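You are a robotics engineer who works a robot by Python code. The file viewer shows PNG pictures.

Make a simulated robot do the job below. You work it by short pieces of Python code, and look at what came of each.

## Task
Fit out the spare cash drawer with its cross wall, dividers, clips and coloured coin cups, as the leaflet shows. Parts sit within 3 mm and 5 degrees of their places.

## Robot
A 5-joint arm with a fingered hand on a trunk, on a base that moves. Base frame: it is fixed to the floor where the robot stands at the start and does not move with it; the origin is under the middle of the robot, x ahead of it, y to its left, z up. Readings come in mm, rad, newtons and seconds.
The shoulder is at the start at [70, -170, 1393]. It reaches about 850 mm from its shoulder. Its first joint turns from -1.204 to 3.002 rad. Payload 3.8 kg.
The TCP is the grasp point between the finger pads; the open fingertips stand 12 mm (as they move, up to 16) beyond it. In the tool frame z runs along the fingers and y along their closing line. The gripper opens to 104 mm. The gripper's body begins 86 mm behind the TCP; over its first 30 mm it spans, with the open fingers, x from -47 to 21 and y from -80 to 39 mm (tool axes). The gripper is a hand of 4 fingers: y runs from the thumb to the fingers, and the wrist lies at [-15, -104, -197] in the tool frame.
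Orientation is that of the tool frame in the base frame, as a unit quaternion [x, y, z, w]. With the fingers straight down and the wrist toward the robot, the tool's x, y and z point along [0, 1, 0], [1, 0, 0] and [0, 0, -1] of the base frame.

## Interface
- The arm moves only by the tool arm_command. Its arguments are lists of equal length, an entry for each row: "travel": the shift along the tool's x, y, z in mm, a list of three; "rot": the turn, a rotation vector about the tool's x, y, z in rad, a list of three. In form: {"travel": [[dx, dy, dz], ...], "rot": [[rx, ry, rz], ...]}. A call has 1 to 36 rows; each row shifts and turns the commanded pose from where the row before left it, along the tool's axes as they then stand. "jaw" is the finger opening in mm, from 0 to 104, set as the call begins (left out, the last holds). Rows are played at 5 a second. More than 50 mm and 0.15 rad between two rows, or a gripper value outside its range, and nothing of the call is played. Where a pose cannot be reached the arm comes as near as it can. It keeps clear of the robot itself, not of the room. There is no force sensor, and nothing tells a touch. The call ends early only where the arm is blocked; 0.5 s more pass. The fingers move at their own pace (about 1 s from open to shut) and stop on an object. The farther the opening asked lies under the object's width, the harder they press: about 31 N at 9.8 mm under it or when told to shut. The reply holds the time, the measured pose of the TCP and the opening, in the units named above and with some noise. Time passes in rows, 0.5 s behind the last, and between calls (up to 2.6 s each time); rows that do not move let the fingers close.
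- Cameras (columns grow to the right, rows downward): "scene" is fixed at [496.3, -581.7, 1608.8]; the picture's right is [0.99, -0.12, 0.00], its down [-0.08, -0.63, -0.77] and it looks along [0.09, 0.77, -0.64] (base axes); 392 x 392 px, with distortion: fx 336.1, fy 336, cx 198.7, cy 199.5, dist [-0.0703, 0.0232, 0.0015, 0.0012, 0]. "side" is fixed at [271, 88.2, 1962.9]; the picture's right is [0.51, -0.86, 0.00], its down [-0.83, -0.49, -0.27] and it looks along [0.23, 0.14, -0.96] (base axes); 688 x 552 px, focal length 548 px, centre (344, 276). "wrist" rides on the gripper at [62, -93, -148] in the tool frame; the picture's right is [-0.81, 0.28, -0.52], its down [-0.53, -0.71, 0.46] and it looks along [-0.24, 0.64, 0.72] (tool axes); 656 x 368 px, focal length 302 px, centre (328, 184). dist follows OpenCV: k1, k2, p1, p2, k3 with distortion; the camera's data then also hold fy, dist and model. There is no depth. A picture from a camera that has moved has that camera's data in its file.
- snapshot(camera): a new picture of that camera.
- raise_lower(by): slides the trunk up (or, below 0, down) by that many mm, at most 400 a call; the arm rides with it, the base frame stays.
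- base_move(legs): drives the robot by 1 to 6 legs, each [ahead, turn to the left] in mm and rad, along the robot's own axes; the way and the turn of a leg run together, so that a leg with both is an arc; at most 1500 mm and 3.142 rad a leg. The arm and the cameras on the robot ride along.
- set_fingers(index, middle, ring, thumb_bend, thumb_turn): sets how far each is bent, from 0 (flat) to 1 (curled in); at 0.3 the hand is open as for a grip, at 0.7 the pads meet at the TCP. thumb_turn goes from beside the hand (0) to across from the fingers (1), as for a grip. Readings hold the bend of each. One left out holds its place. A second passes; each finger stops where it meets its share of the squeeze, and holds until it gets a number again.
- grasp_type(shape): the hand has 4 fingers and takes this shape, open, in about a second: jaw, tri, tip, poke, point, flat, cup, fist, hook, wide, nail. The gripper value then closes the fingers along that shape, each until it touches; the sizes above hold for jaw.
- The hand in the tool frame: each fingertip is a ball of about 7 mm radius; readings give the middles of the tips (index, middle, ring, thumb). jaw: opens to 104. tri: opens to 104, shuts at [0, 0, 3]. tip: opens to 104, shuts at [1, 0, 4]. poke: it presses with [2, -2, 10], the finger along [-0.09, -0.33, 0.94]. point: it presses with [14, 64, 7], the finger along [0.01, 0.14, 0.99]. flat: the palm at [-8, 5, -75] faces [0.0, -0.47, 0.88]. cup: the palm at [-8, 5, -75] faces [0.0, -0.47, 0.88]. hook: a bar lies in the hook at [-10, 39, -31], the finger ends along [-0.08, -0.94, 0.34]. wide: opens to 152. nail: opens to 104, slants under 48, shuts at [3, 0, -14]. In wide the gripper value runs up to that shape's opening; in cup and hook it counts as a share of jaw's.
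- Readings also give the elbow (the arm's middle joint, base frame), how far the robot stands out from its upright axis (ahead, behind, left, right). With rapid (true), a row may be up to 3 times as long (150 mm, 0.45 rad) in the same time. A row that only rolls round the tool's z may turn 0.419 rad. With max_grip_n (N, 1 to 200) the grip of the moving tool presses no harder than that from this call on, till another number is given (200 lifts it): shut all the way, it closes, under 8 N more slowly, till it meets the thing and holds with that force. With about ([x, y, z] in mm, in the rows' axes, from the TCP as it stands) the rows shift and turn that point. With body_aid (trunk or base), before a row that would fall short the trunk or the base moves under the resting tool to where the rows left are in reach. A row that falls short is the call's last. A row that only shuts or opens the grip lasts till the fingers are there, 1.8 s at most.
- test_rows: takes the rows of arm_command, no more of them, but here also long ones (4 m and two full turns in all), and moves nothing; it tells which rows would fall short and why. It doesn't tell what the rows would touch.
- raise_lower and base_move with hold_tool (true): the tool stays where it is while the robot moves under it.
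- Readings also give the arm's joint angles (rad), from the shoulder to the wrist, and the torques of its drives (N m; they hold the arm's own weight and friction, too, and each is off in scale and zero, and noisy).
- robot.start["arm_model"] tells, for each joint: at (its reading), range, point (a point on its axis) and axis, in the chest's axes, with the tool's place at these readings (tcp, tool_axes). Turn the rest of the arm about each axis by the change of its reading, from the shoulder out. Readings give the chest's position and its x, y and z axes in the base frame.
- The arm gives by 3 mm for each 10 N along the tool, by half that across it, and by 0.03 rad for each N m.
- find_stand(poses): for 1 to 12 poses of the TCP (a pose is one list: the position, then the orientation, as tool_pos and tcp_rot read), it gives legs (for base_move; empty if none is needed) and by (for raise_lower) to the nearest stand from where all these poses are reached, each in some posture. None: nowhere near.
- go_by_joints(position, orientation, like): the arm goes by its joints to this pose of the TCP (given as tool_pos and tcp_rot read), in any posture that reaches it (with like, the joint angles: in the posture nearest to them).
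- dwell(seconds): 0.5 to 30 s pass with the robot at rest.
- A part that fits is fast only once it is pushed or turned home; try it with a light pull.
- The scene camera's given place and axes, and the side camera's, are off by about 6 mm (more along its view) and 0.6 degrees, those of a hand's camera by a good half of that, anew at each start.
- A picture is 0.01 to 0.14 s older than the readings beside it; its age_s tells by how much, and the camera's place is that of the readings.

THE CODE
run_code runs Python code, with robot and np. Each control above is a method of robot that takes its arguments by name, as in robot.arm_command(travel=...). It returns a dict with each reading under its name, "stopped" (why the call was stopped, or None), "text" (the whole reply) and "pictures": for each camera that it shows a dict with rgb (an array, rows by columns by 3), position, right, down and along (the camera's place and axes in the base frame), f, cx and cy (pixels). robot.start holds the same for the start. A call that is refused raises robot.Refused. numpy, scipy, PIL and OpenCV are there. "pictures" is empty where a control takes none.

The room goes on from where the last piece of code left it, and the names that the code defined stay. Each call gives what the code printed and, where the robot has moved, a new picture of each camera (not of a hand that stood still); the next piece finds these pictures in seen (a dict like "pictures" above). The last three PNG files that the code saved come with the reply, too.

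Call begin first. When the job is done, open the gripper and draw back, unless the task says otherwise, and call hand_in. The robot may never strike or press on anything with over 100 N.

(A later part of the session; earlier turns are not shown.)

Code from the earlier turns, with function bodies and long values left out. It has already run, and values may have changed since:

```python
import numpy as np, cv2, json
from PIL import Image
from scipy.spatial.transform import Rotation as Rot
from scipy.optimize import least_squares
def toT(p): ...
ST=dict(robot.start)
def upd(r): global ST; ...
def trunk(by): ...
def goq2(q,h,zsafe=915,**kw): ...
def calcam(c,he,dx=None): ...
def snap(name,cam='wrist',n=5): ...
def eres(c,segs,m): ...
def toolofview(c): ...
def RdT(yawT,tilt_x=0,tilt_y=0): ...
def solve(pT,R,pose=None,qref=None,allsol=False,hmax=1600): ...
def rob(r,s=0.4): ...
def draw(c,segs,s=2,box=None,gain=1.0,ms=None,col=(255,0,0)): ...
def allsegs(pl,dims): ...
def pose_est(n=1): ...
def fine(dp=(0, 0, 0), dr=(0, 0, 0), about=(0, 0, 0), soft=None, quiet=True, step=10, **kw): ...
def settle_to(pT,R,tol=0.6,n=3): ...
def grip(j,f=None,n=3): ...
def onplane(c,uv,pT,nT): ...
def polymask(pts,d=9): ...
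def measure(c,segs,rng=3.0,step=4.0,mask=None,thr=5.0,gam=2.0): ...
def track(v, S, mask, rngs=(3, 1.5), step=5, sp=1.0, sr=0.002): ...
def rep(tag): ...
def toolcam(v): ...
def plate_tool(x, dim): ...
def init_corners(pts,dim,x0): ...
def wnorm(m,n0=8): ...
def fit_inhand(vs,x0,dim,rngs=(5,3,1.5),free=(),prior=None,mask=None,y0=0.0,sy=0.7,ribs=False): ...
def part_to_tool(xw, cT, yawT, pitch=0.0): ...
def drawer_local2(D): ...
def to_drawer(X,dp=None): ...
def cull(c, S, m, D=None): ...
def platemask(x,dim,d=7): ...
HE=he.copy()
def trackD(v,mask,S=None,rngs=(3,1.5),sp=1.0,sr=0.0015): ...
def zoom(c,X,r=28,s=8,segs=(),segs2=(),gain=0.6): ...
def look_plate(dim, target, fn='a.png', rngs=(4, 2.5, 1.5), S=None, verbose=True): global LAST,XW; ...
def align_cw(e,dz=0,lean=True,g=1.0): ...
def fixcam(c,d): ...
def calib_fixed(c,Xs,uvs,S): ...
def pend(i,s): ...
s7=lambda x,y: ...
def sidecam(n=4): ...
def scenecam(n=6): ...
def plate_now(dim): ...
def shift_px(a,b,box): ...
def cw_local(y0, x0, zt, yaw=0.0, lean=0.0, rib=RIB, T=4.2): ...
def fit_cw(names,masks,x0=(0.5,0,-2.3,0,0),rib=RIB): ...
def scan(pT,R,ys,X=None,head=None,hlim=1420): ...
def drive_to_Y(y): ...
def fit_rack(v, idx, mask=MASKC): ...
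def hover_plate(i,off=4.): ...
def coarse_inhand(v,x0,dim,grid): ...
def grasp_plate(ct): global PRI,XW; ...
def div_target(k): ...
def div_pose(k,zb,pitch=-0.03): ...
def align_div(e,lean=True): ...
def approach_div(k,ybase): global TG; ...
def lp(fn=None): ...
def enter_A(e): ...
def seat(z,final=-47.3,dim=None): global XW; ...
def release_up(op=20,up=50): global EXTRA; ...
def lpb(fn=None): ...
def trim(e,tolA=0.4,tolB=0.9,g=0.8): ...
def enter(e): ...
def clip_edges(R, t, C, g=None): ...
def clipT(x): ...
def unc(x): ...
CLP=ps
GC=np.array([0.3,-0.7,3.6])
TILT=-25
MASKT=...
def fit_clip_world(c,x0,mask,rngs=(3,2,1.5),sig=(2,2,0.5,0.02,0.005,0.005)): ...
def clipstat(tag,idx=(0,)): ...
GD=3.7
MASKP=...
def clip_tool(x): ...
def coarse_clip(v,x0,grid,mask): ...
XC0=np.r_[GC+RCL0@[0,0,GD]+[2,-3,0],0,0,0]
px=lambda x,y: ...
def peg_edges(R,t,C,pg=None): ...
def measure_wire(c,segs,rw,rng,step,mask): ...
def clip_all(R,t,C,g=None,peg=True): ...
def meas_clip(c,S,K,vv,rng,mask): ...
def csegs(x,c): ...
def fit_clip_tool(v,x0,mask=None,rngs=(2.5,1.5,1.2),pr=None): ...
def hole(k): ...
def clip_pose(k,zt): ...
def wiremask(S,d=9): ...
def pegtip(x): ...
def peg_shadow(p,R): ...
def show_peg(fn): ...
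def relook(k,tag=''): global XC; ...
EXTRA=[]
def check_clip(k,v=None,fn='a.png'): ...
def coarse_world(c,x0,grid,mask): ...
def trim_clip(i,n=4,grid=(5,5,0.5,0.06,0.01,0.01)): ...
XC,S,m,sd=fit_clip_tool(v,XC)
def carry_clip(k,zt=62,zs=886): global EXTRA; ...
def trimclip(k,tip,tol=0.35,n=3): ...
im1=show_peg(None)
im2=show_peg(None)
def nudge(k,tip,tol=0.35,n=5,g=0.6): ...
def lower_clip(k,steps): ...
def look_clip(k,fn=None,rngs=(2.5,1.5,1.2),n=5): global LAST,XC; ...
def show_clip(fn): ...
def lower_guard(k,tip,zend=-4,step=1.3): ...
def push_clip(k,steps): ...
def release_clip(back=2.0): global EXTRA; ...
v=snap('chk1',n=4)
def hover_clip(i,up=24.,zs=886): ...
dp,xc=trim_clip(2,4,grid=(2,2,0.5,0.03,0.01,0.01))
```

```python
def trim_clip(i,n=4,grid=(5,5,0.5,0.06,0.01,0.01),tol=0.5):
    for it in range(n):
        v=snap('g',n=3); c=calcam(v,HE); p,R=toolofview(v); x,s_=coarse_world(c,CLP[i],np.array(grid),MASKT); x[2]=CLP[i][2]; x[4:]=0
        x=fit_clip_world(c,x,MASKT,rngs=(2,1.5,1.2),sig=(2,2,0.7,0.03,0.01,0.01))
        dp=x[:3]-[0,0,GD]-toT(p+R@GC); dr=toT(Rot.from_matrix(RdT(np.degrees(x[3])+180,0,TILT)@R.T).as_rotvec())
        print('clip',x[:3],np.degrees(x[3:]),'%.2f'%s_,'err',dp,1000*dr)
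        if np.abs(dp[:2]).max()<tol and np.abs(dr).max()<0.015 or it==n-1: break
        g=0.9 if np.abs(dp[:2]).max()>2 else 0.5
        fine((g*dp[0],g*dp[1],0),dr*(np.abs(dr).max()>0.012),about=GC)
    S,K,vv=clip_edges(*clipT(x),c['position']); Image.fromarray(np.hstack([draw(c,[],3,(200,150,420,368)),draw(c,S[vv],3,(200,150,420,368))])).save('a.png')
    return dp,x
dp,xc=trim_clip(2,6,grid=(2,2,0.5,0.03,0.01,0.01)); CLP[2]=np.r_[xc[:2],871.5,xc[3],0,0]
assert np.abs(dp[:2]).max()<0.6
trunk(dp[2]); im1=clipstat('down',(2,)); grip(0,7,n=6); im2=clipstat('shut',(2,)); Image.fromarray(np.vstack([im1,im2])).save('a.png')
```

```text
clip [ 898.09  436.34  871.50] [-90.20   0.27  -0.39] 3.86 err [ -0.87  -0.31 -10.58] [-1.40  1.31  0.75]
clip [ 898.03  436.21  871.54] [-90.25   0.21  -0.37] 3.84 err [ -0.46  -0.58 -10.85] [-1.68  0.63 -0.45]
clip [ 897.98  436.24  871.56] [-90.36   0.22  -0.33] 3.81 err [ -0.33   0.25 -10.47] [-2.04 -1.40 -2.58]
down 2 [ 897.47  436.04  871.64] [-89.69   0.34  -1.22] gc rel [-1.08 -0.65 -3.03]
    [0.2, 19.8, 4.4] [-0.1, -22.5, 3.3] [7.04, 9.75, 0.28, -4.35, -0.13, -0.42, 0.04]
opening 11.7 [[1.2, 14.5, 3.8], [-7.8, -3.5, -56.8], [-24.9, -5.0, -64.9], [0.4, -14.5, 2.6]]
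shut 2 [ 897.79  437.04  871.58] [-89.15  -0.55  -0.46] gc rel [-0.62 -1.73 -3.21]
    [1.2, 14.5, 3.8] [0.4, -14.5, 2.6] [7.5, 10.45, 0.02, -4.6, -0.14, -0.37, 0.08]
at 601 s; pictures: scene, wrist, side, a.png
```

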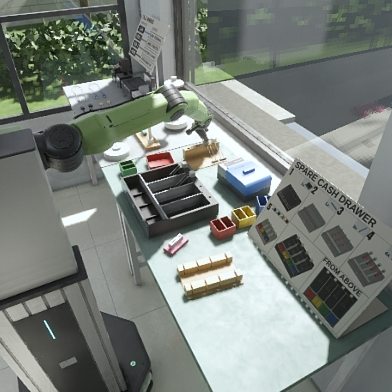

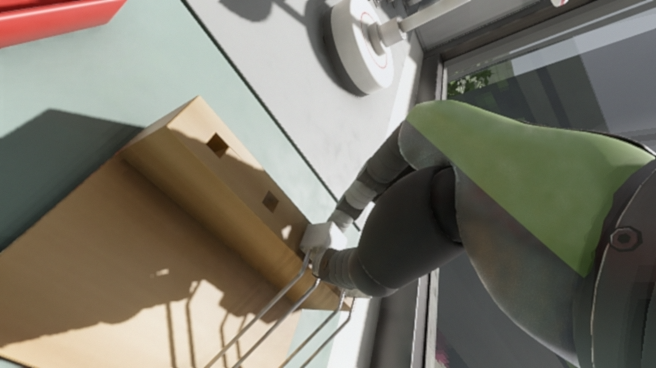

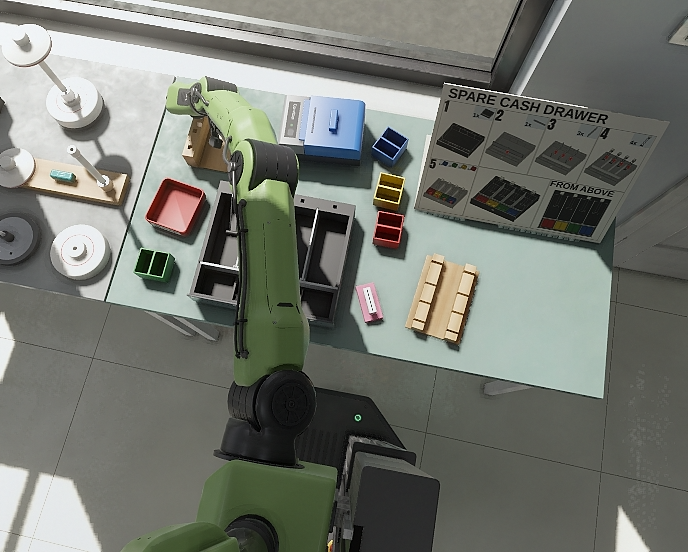

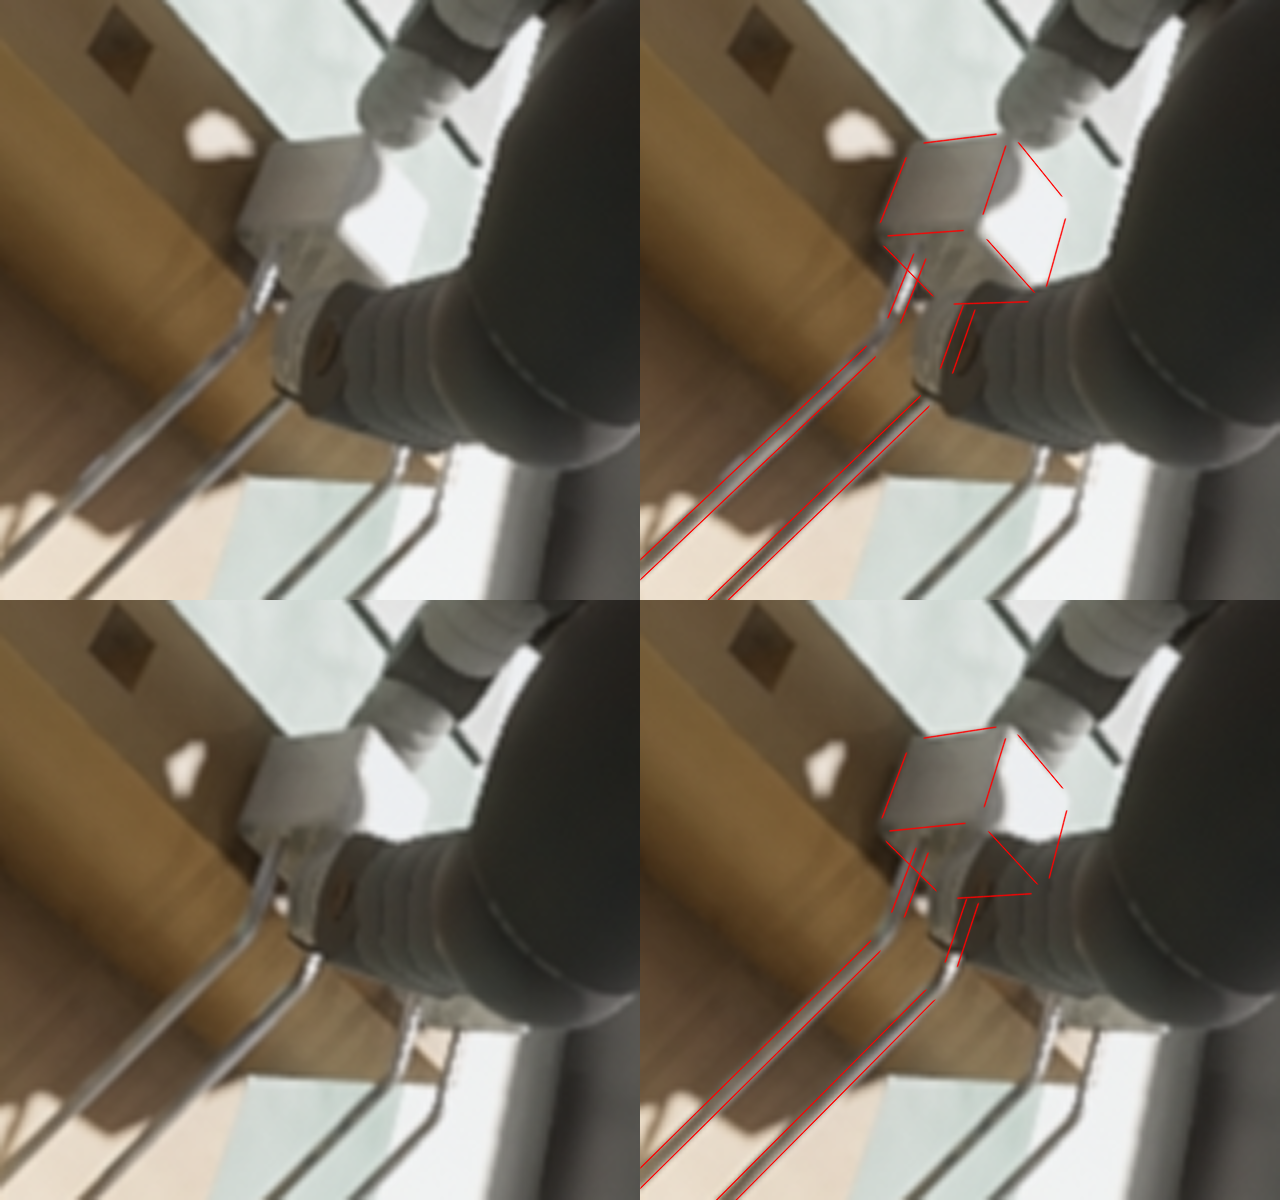

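```python
def lift_clip():
    global XC
    ims=[]
    for d in (4,4,5,6,10):
        trunk(d); v=snap('l',n=1); ims.append(draw(v,[],3,(230,170,400,340))); print(ST['opening'],ST['fingertips'][0],ST['fingertips'][3])
    v=snap('l',n=4)
    XC,s_=coarse_clip(v,XC0,np.array([4,3,3,.15,.12,.25]),MASKP); XC,S,m,sd=fit_clip_tool(v,XC); print(XC[:3],np.degrees(XC[3:]),s_,sd)
    ims.append(draw(toolcam(v),S,3,(230,170,400,340)))
    Image.fromarray(np.vstack([np.hstack(ims[:3]),np.hstack(ims[3:])])).save('a.png')
lift_clip()
```

```text
11.7 [1.2, 14.5, 3.8] [0.4, -14.5, 2.6]
11.7 [1.2, 14.5, 3.8] [0.4, -14.5, 2.6]
11.7 [1.2, 14.5, 3.8] [0.4, -14.5, 2.6]
11.7 [1.2, 14.5, 3.8] [0.4, -14.5, 2.6]
11.7 [1.2, 14.5, 3.8] [0.4, -14.5, 2.6]
[-1.42  0.33 -0.60] [-1.22 -0.78  1.48] 4.02771505116924 [ 0.33  0.50  0.78  0.01  0.01  0.01]
at 605 s; pictures: scene, wrist, side, a.png
```

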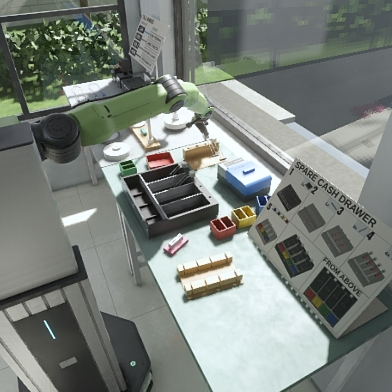

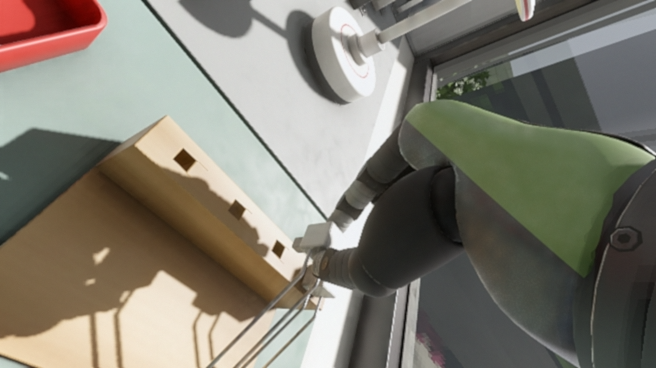

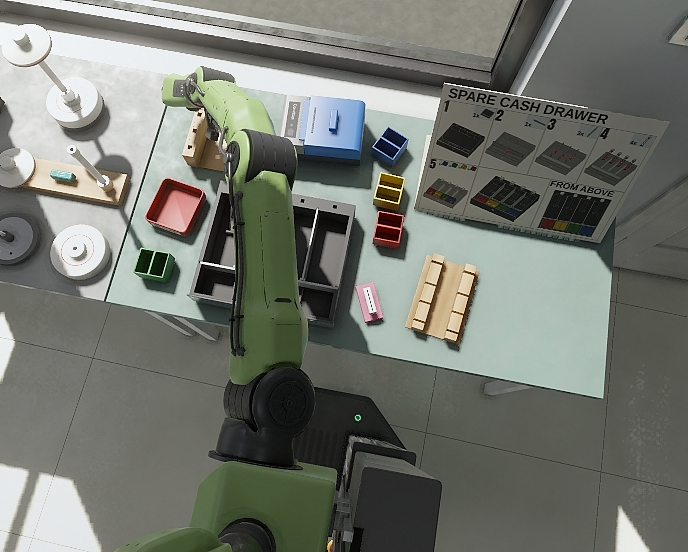

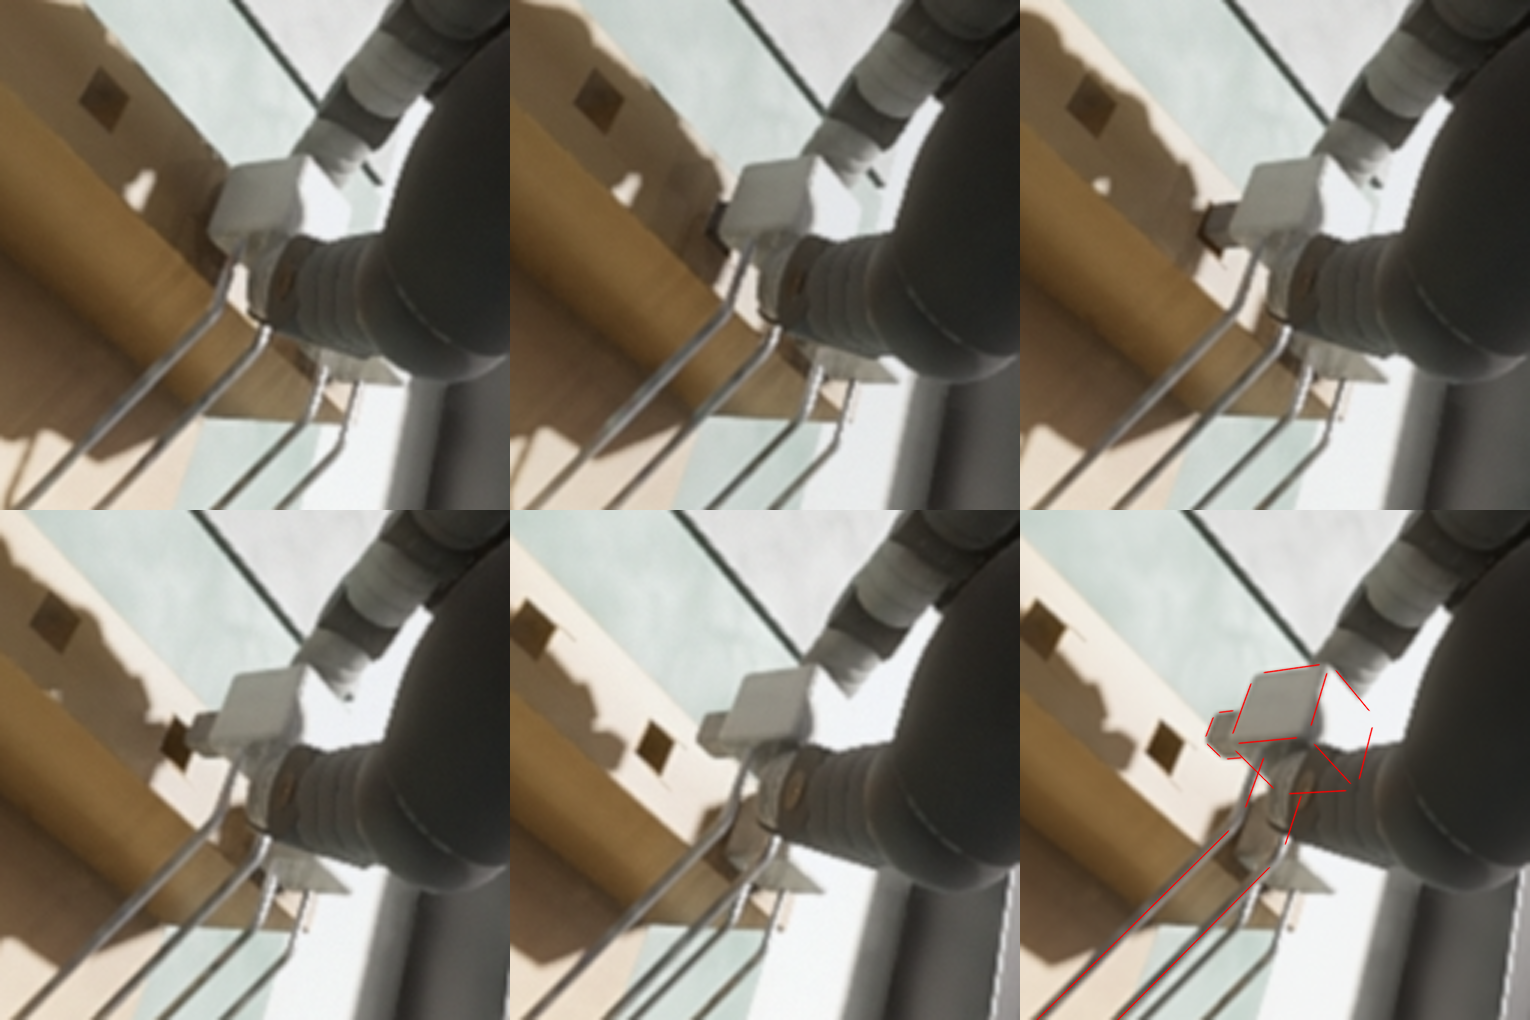

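```python
MID=np.array([0.3,-0.1,3.4]); ZB=0.0
def fit_clip_tool(v,x0,mask=None,rngs=(2.5,1.5,1.2),pr=None):
    mask=MASKP if mask is None else mask; c=toolcam(v); x=x0.copy(); mid=MID
    for rng in rngs:
        S,K,vv=clip_all(*clip_tool(x),c['position']); m=meas_clip(c,S,K,vv,rng,mask)
        def f(x):
            R,t=clip_tool(x); ml=R.T@(mid-t)
            return np.r_[rob(eres(c,clip_all(R,t,c['position'])[0],m),0.35*rng)*m[:,7],(x-x0)/([5,5,5,.2,.2,.2] if pr is None else pr),(ml-[0,0,-3.7])/[0.3,3,2]]
        s=least_squares(f,x,x_scale=[1,1,1,.02,.02,.02]); x=s.x
    S,K,vv=clip_all(*clip_tool(x),c['position']); return x,S[vv],m,np.sqrt(np.diag(np.linalg.pinv(s.jac.T@s.jac)))
def relook(k,tag=''):
    global XC
    v=snap('w',n=3); x0=np.r_[-0.8,0.2,-0.5,0,0,0]
    XC,sc_=coarse_clip(v,x0,np.array([2,1,2,0.1,0.08,0.12]),MASKP); print(tag,'coarse',XC[:3],np.degrees(XC[3:]),'%.2f'%sc_); return look_clip(k)
tip=carry_clip(2); tip=relook(2); show_clip('b.png')
```

```text
[ 0.19  0.77  1.20 -1.73  1.17] 1409.473522575484
via [-0.5, 1.14, 1.15, -0.41, 1.4]
tcpT [ 729.16  166.03  951.50] yawT -2.14 zaxis [  -1 -443 -896] open 12.5 chestT [ 132.26 -172.54 1406.20] headT 90.22 q [0.199, 0.768, 1.208, -1.742, 1.168]
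inhand [-0.87  0.00 -0.84] [-0.58 -0.18  0.44] | tip [-1.61  3.76 62.05] need turn [ 0.70  0.72  1.30] | d [-0.82 -0.04  0.78] 160
 coarse [-1.24  0.80  0.04] [ 1.41  2.09  1.75] 3.99
inhand [-0.88  0.00 -0.84] [-0.60 -0.19  0.42] | tip [-1.61  3.76 62.04] need turn [ 0.68  0.71  1.32] | d [-0.81 -0.05  0.77] 161
at 620 s; pictures: scene, wrist, side, a.png, b.png
```

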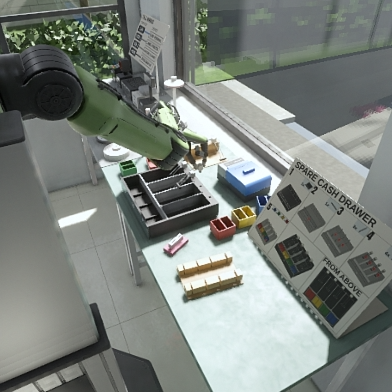

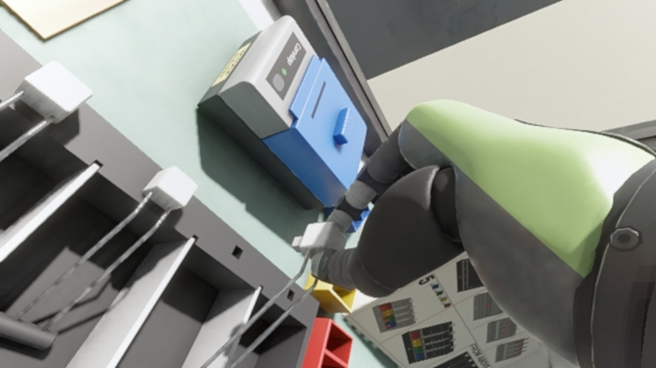

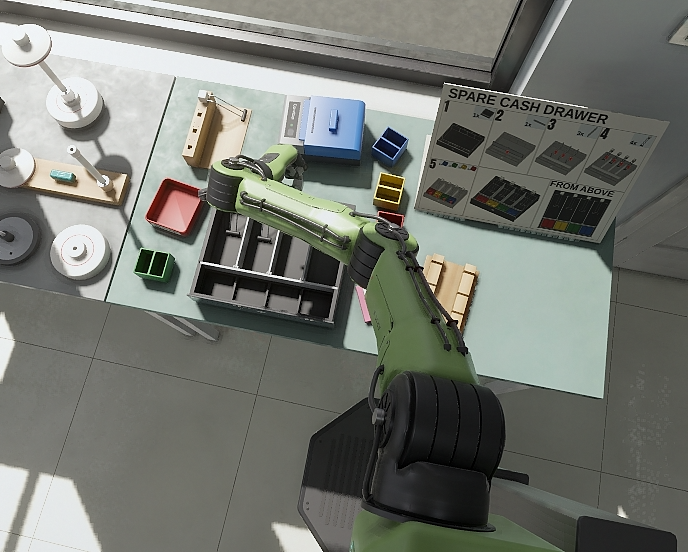

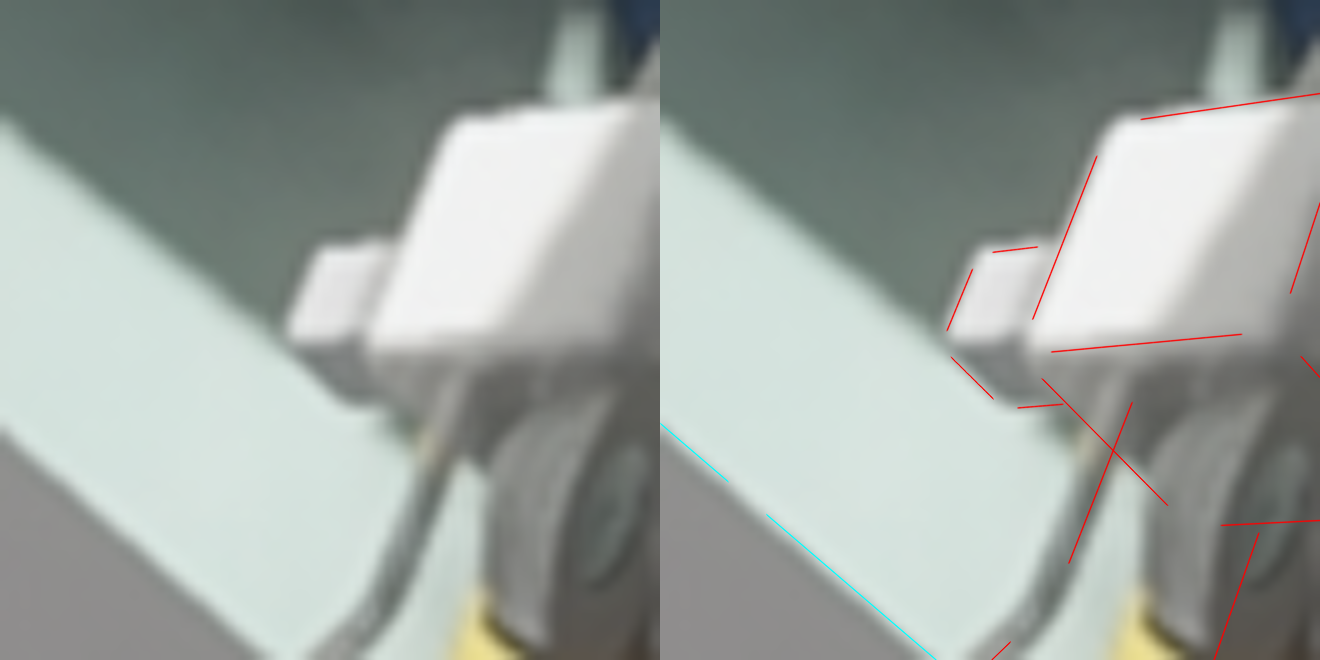

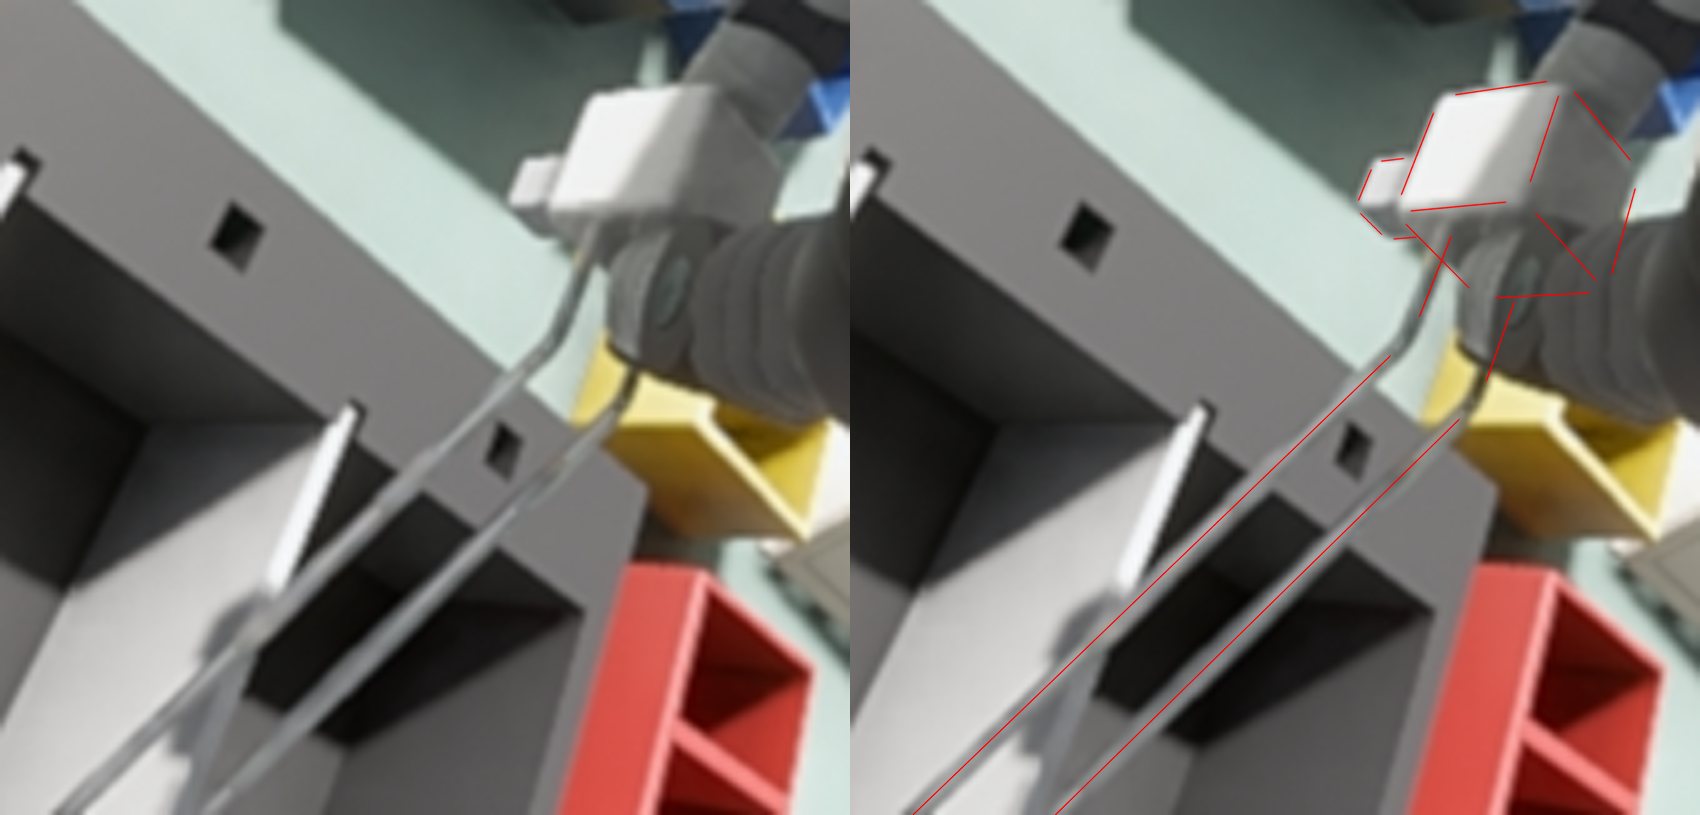

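```python
ZB=0.4
def approach_clip(k,tip):
    tip=trimclip(k,tip,0.8,1)
    trunk(25-tip[2]); tip=look_clip(k)
    if np.abs(tip[:2]).max()>1.5 or np.abs(LAST['dr']).max()>0.03: tip=trimclip(k,tip,0.8,1)
    trunk(7-tip[2]); tip=relook(k)
    if np.abs(LAST['dr']).max()>0.03: tip=trimclip(k,tip,0.8,1)
    tip=nudge(k,tip,0.7,2); im1=show_peg(None)
    trunk(2.2-tip[2]); tip=look_clip(k); tip=nudge(k,tip,0.3,6,0.5); im2=show_peg(None)
    Image.fromarray(np.vstack([im1,im2])).save('a.png'); show_clip('b.png'); return tip
tip=approach_clip(2,tip)
```

```text
inhand [-0.84 -0.04 -0.84] [-0.60 -0.19  0.38] | tip [-0.53 -0.12 63.14] need turn [ 0.07  0.02 -0.03] | d [-1.13 -0.01  2.10] 160
inhand [-0.80 -0.05 -0.88] [ 0.44  0.47  0.68] | tip [ 0.37 -1.01 24.73] need turn [ 1.10  0.55 -0.35] | d [-0.54  0.35  0.95] 136
 coarse [-1.70  0.47  0.54] [-2.88 -3.47  0.29] 4.15
inhand [-1.31 -0.03 -0.88] [-0.85 -0.71  2.05] | tip [-1.29 -0.40  7.68] need turn [-0.33 -0.71 -1.79] | d [-1.00  0.37  0.98] 127
inhand [-1.29  0.03 -1.05] [-0.72 -1.01  1.78] | tip [ 0.67 -0.31  6.90] need turn [ 0.22 -0.17  0.36] | d [-0.16  0.53  0.64] 130
inhand [-1.24 -0.07 -1.17] [-0.46 -0.72  1.61] | tip [ 0.69 -0.50  1.72] need turn [ 0.44  0.01  0.55] | d [-0.99  0.80  0.67] 117
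inhand [-0.98 -0.03 -1.35] [-0.36 -0.53 -0.50] | tip [ 0.85  0.27  2.15] need turn [ 0.54  0.29  2.63] | d [-0.26  0.72  0.67] 127
inhand [-0.98 -0.02 -1.37] [-0.39 -0.64 -0.60] | tip [ 0.76  0.28  2.07] need turn [ 0.51  0.18  2.74] | d [-0.14  0.44  0.92] 123
inhand [-1.28  0.00 -1.89] [-0.60 -1.24  1.41] | tip [-0.59  0.15  2.34] need turn [ 0.29 -0.54  0.71] | d [-0.17  0.54  1.58] 117
inhand [-1.26 -0.01 -1.92] [-0.53 -1.24  1.41] | tip [-0.72 -0.05  2.27] need turn [ 0.37 -0.55  0.74] | d [-0.18  0.46  1.57] 118
inhand [-0.96 -0.05 -1.75] [-0.43 -0.67 -0.03] | tip [ 0.36  0.14  2.34] need turn [ 0.48  0.08  2.13] | d [-0.80 -0.21  0.79] 121
inhand [-0.96 -0.01 -1.69] [-0.42 -0.72 -0.11] | tip [ 0.63  0.23  2.21] need turn [ 0.48  0.02  2.22] | d [-0.82 -0.16  0.84] 120
at 632 s; pictures: scene, wrist, side, a.png, b.png
```

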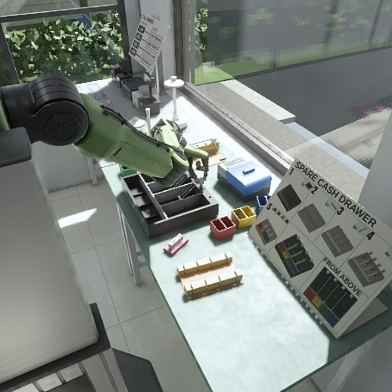

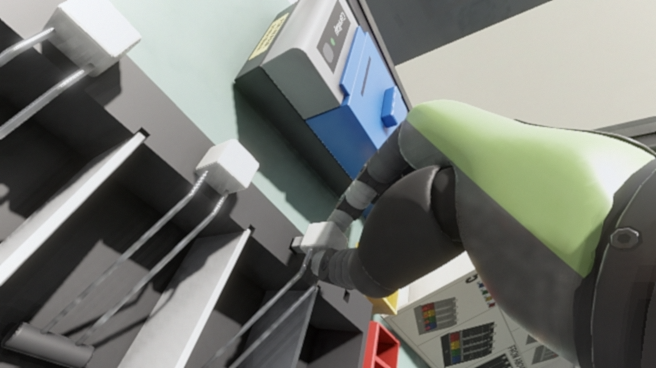

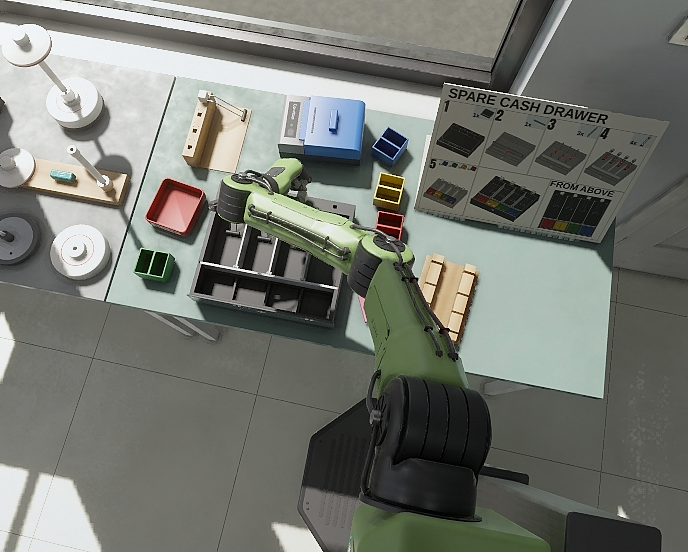

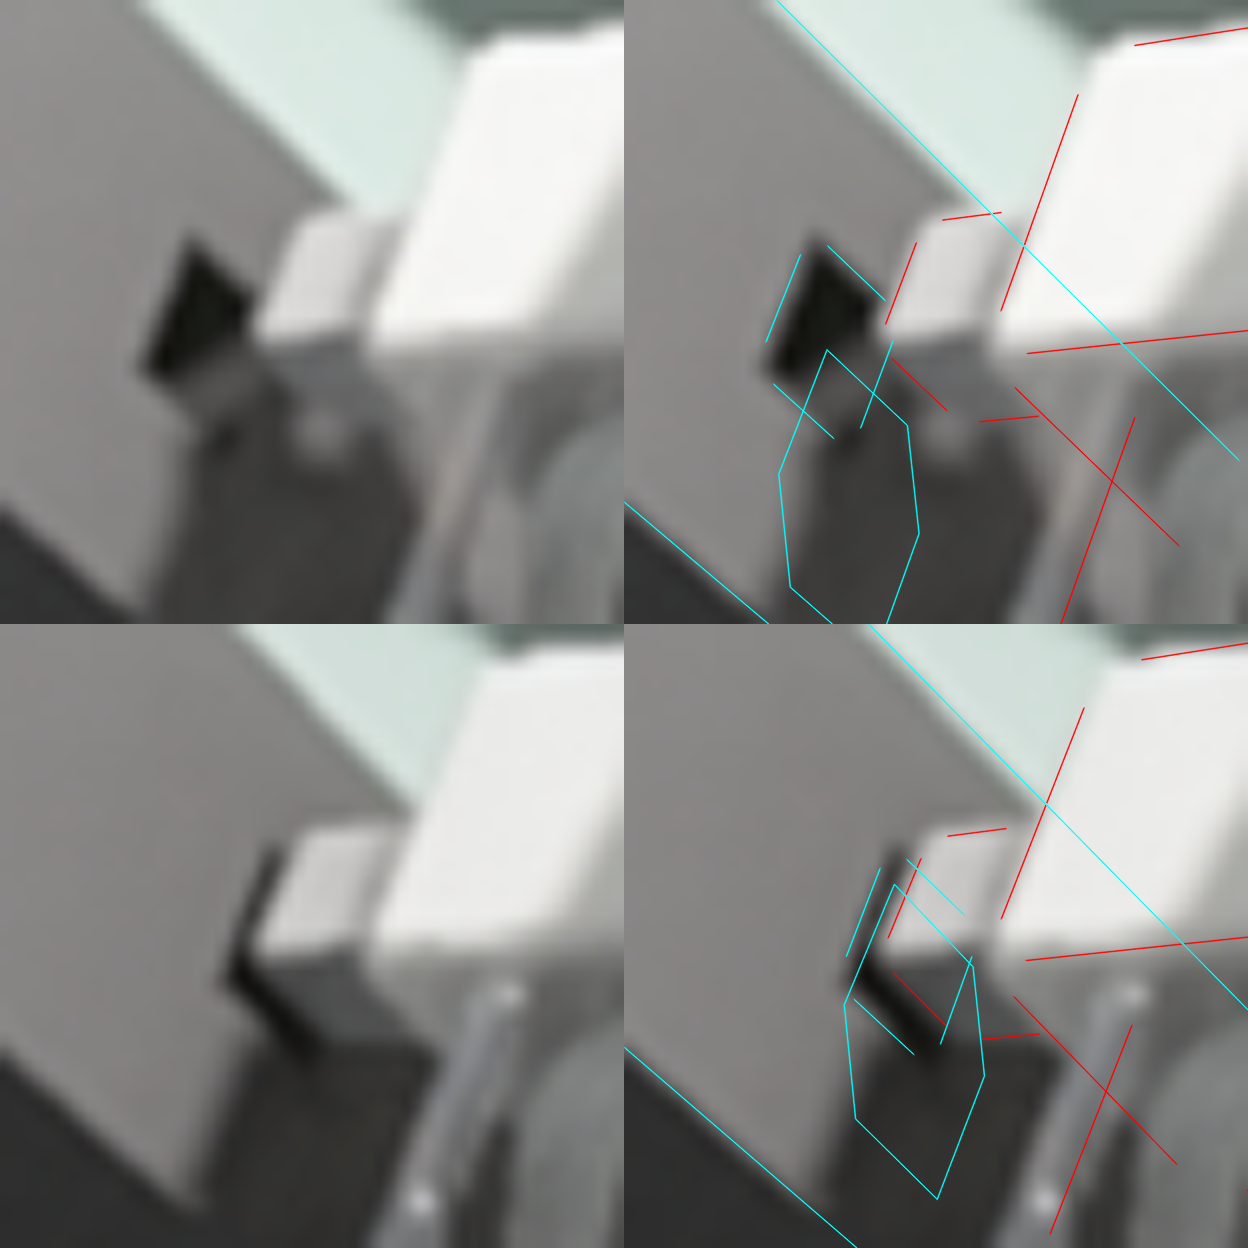

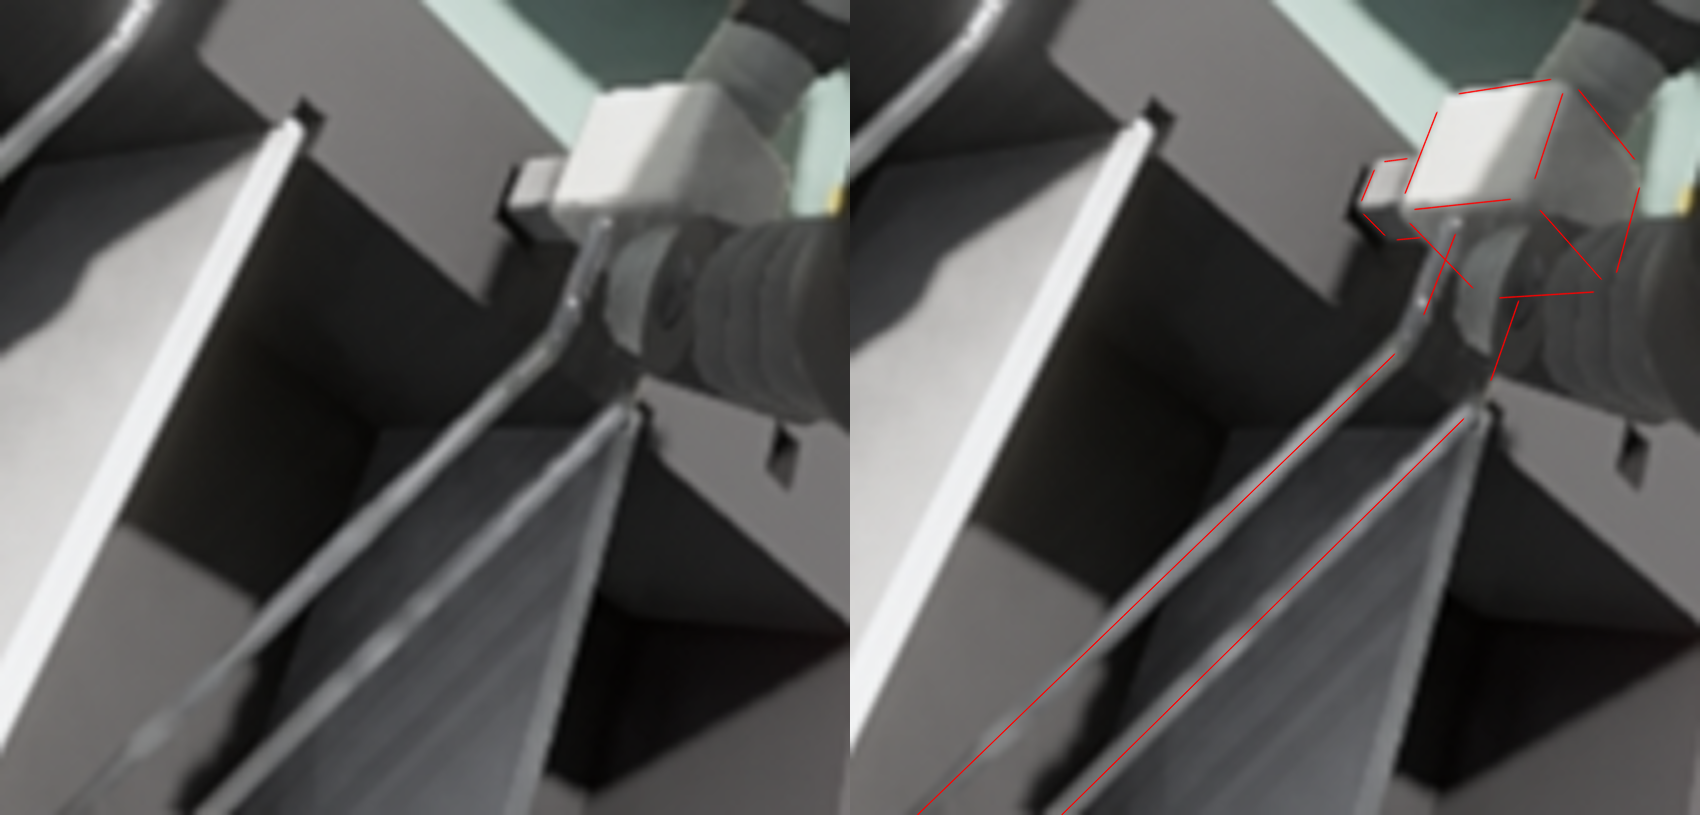

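```python
print(ST['joint torques'])
for d in (1,1,1.5):
    trunk(d); tip=look_clip(2); print('   ',to_drawer(LAST['p'])-hole(2),ST['joint torques'][:5])
show_peg('a.png');
```

```text
[8.09, 12.27, 0.16, 3.4, -0.1, -0.1, 0.04]
inhand [-0.98 -0.01 -1.73] [-0.49 -0.82 -0.22] | tip [-0.01  0.71  2.81] need turn [ 0.40 -0.07  2.32] | d [-0.45  0.83  0.56] 121
    [-0.93  1.47 33.42] [8.42, 11.99, 0.27, 3.25, -0.09]
inhand [-0.94  0.05 -1.44] [-0.62 -0.84  0.01] | tip [-0.25  0.24  3.75] need turn [ 0.32  0.03  2.10] | d [-0.11 -0.18  0.65] 123
    [-1.29  1.05 34.62] [8.63, 12.5, -0.09, 3.24, -0.11]
inhand [-1.09  0.14 -1.49] [-0.76 -1.89  0.54] | tip [-0.11  0.34  5.72] need turn [ 0.29 -0.93  1.64] | d [-0.66  1.21  0.98] 128
    [-0.68  1.23 36.50] [7.67, 12.64, 0.3, 3.6, -0.09]
at 634 s; pictures: scene, wrist, side, a.png
```

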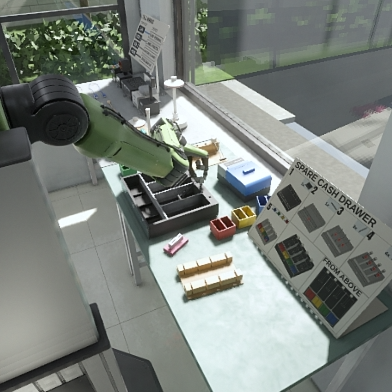

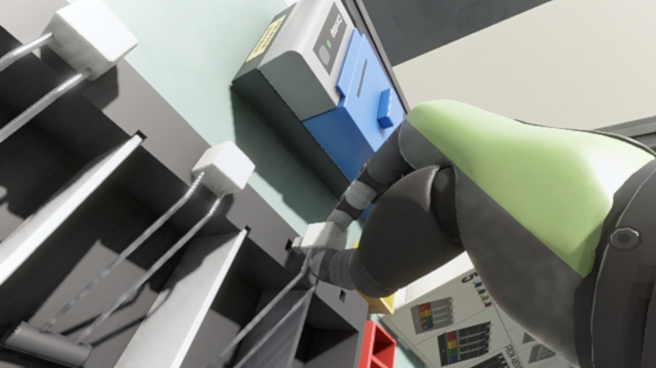

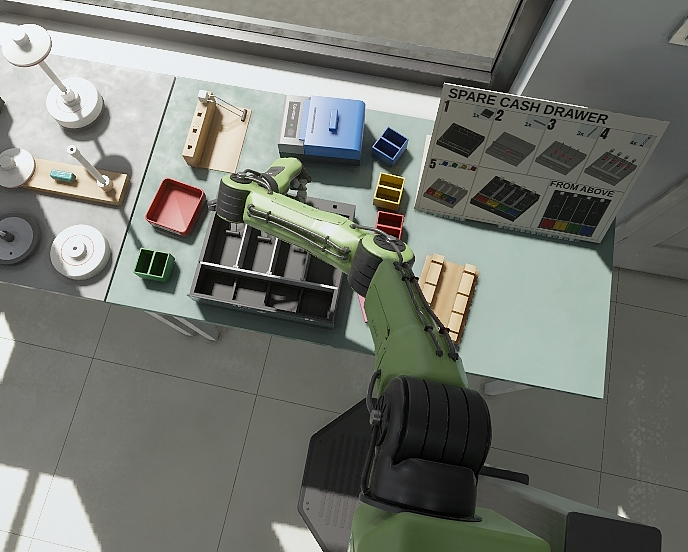

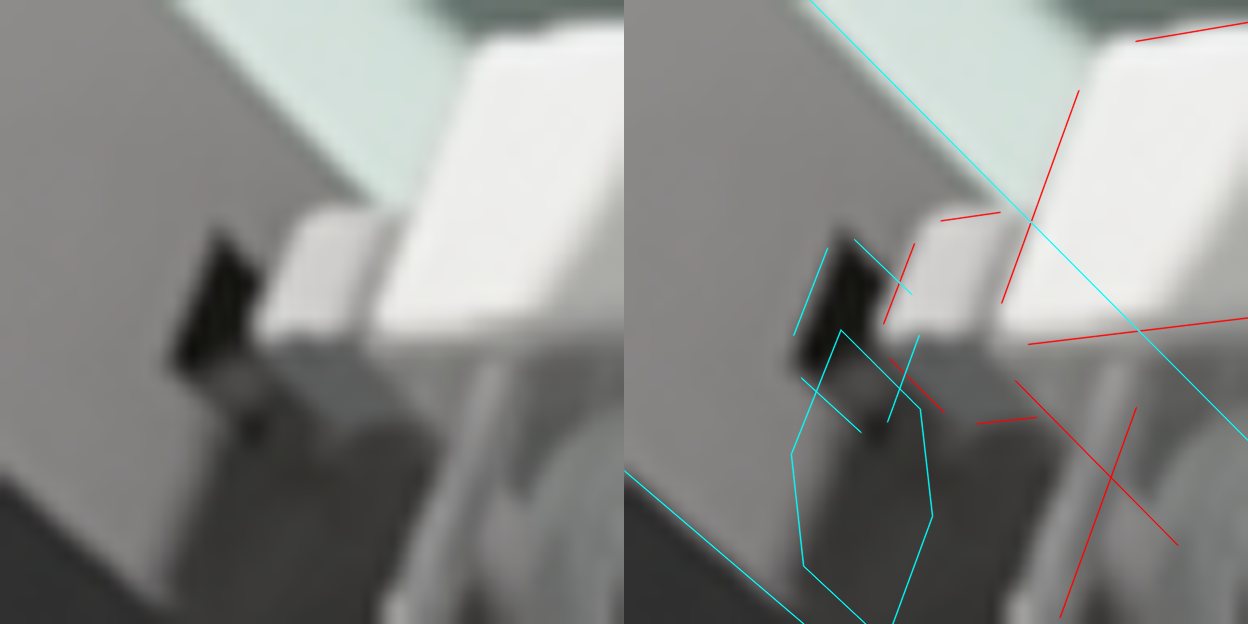

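```python
def lower_guard(k,tip,zend=-4,step=1.0,maxlag=1.4):
    ims=[]; lag=0
    while tip[2]>zend:
        z0=tip[2]; trunk(-step); tip=look_clip(k,n=3); lag=max(0,lag+step-(z0-tip[2])); print('    lag %.1f'%lag,to_drawer(LAST['p'])-hole(k),ST['joint torques'][:5]); ims.append(show_peg(None)[::2,::2])
        if lag>maxlag: print('BLOCKED'); break
    ims=ims[-6:]
    while len(ims)%2: ims.append(ims[-1]*0)
    Image.fromarray(np.vstack([np.hstack(ims[i:i+2]) for i in range(0,len(ims),2)])).save('a.png'); return tip
trunk(-2); tip=look_clip(2); tip=lower_guard(2,tip)
```

```text
inhand [-1.18  0.12 -1.49] [-0.90 -2.69  2.03] | tip [-0.25 -0.01  2.93] need turn [ 0.07 -1.86  0.13] | d [-0.92  0.15  0.99] 121
inhand [-1.18  0.11 -1.55] [-0.86 -2.66  2.05] | tip [-0.37  0.16  3.06] need turn [ 0.05 -1.78  0.09] | d [-1.01  0.14  1.01] 119
    lag 1.1 [-0.44  0.97 33.73] [7.95, 12.47, 0.38, 3.37, -0.1]
inhand [-0.96  0.03 -1.28] [-0.76 -1.62  1.19] | tip [-0.12  0.34  1.20] need turn [ 0.08 -0.88  0.93] | d [-1.07  0.04  0.72] 118
    lag 0.3 [-0.62  1.08 32.22] [8.02, 12.09, 0.53, 3.64, -0.1]
inhand [-0.93  0.08 -1.38] [-1.35 -2.06  1.02] | tip [-0.51  0.36  0.23] need turn [-0.55 -1.25  1.07] | d [-0.88  0.58  0.66] 118
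    lag 0.3 [-0.86  0.68 31.17] [8.19, 12.55, 0.11, 3.13, -0.06]
inhand [-0.86 -0.02 -1.29] [ 0.53 -1.08  1.79] | tip [ 0.19 -0.32 -1.32] need turn [ 1.43 -0.29  0.32] | d [-0.31  0.40  0.42] 120
    lag 0.0 [-0.60  1.08 29.72] [8.35, 13.27, 0.24, 3.52, -0.12]
inhand [-0.90 -0.01 -1.26] [ 0.17 -1.22  1.86] | tip [ 0.17 -0.31 -1.15] need turn [ 1.07 -0.42  0.25] | d [-0.26  0.46  0.45] 119
    lag 1.2 [-0.55  0.94 29.90] [8.32, 12.53, 0.23, 3.1, -0.09]
inhand [-0.93 -0.04 -1.29] [ 0.01 -1.04  2.14] | tip [ 0.43 -0.34 -2.59] need turn [ 0.98 -0.39  0.02] | d [-0.87  0.84  0.87] 116
    lag 0.7 [-0.29  0.86 28.43] [8.44, 12.16, 0.31, 3.5, -0.08]
inhand [-0.94  0.06 -1.20] [-0.78 -2.13  1.31] | tip [-0.27  0.39 -4.18] need turn [ 0.10 -1.39  0.83] | d [ 0.09  1.26  0.55] 116
    lag 0.1 [-0.51  1.16 26.92] [7.96, 13.31, 0.1, 3.57, -0.11]
at 639 s; pictures: scene, wrist, side, a.png
```

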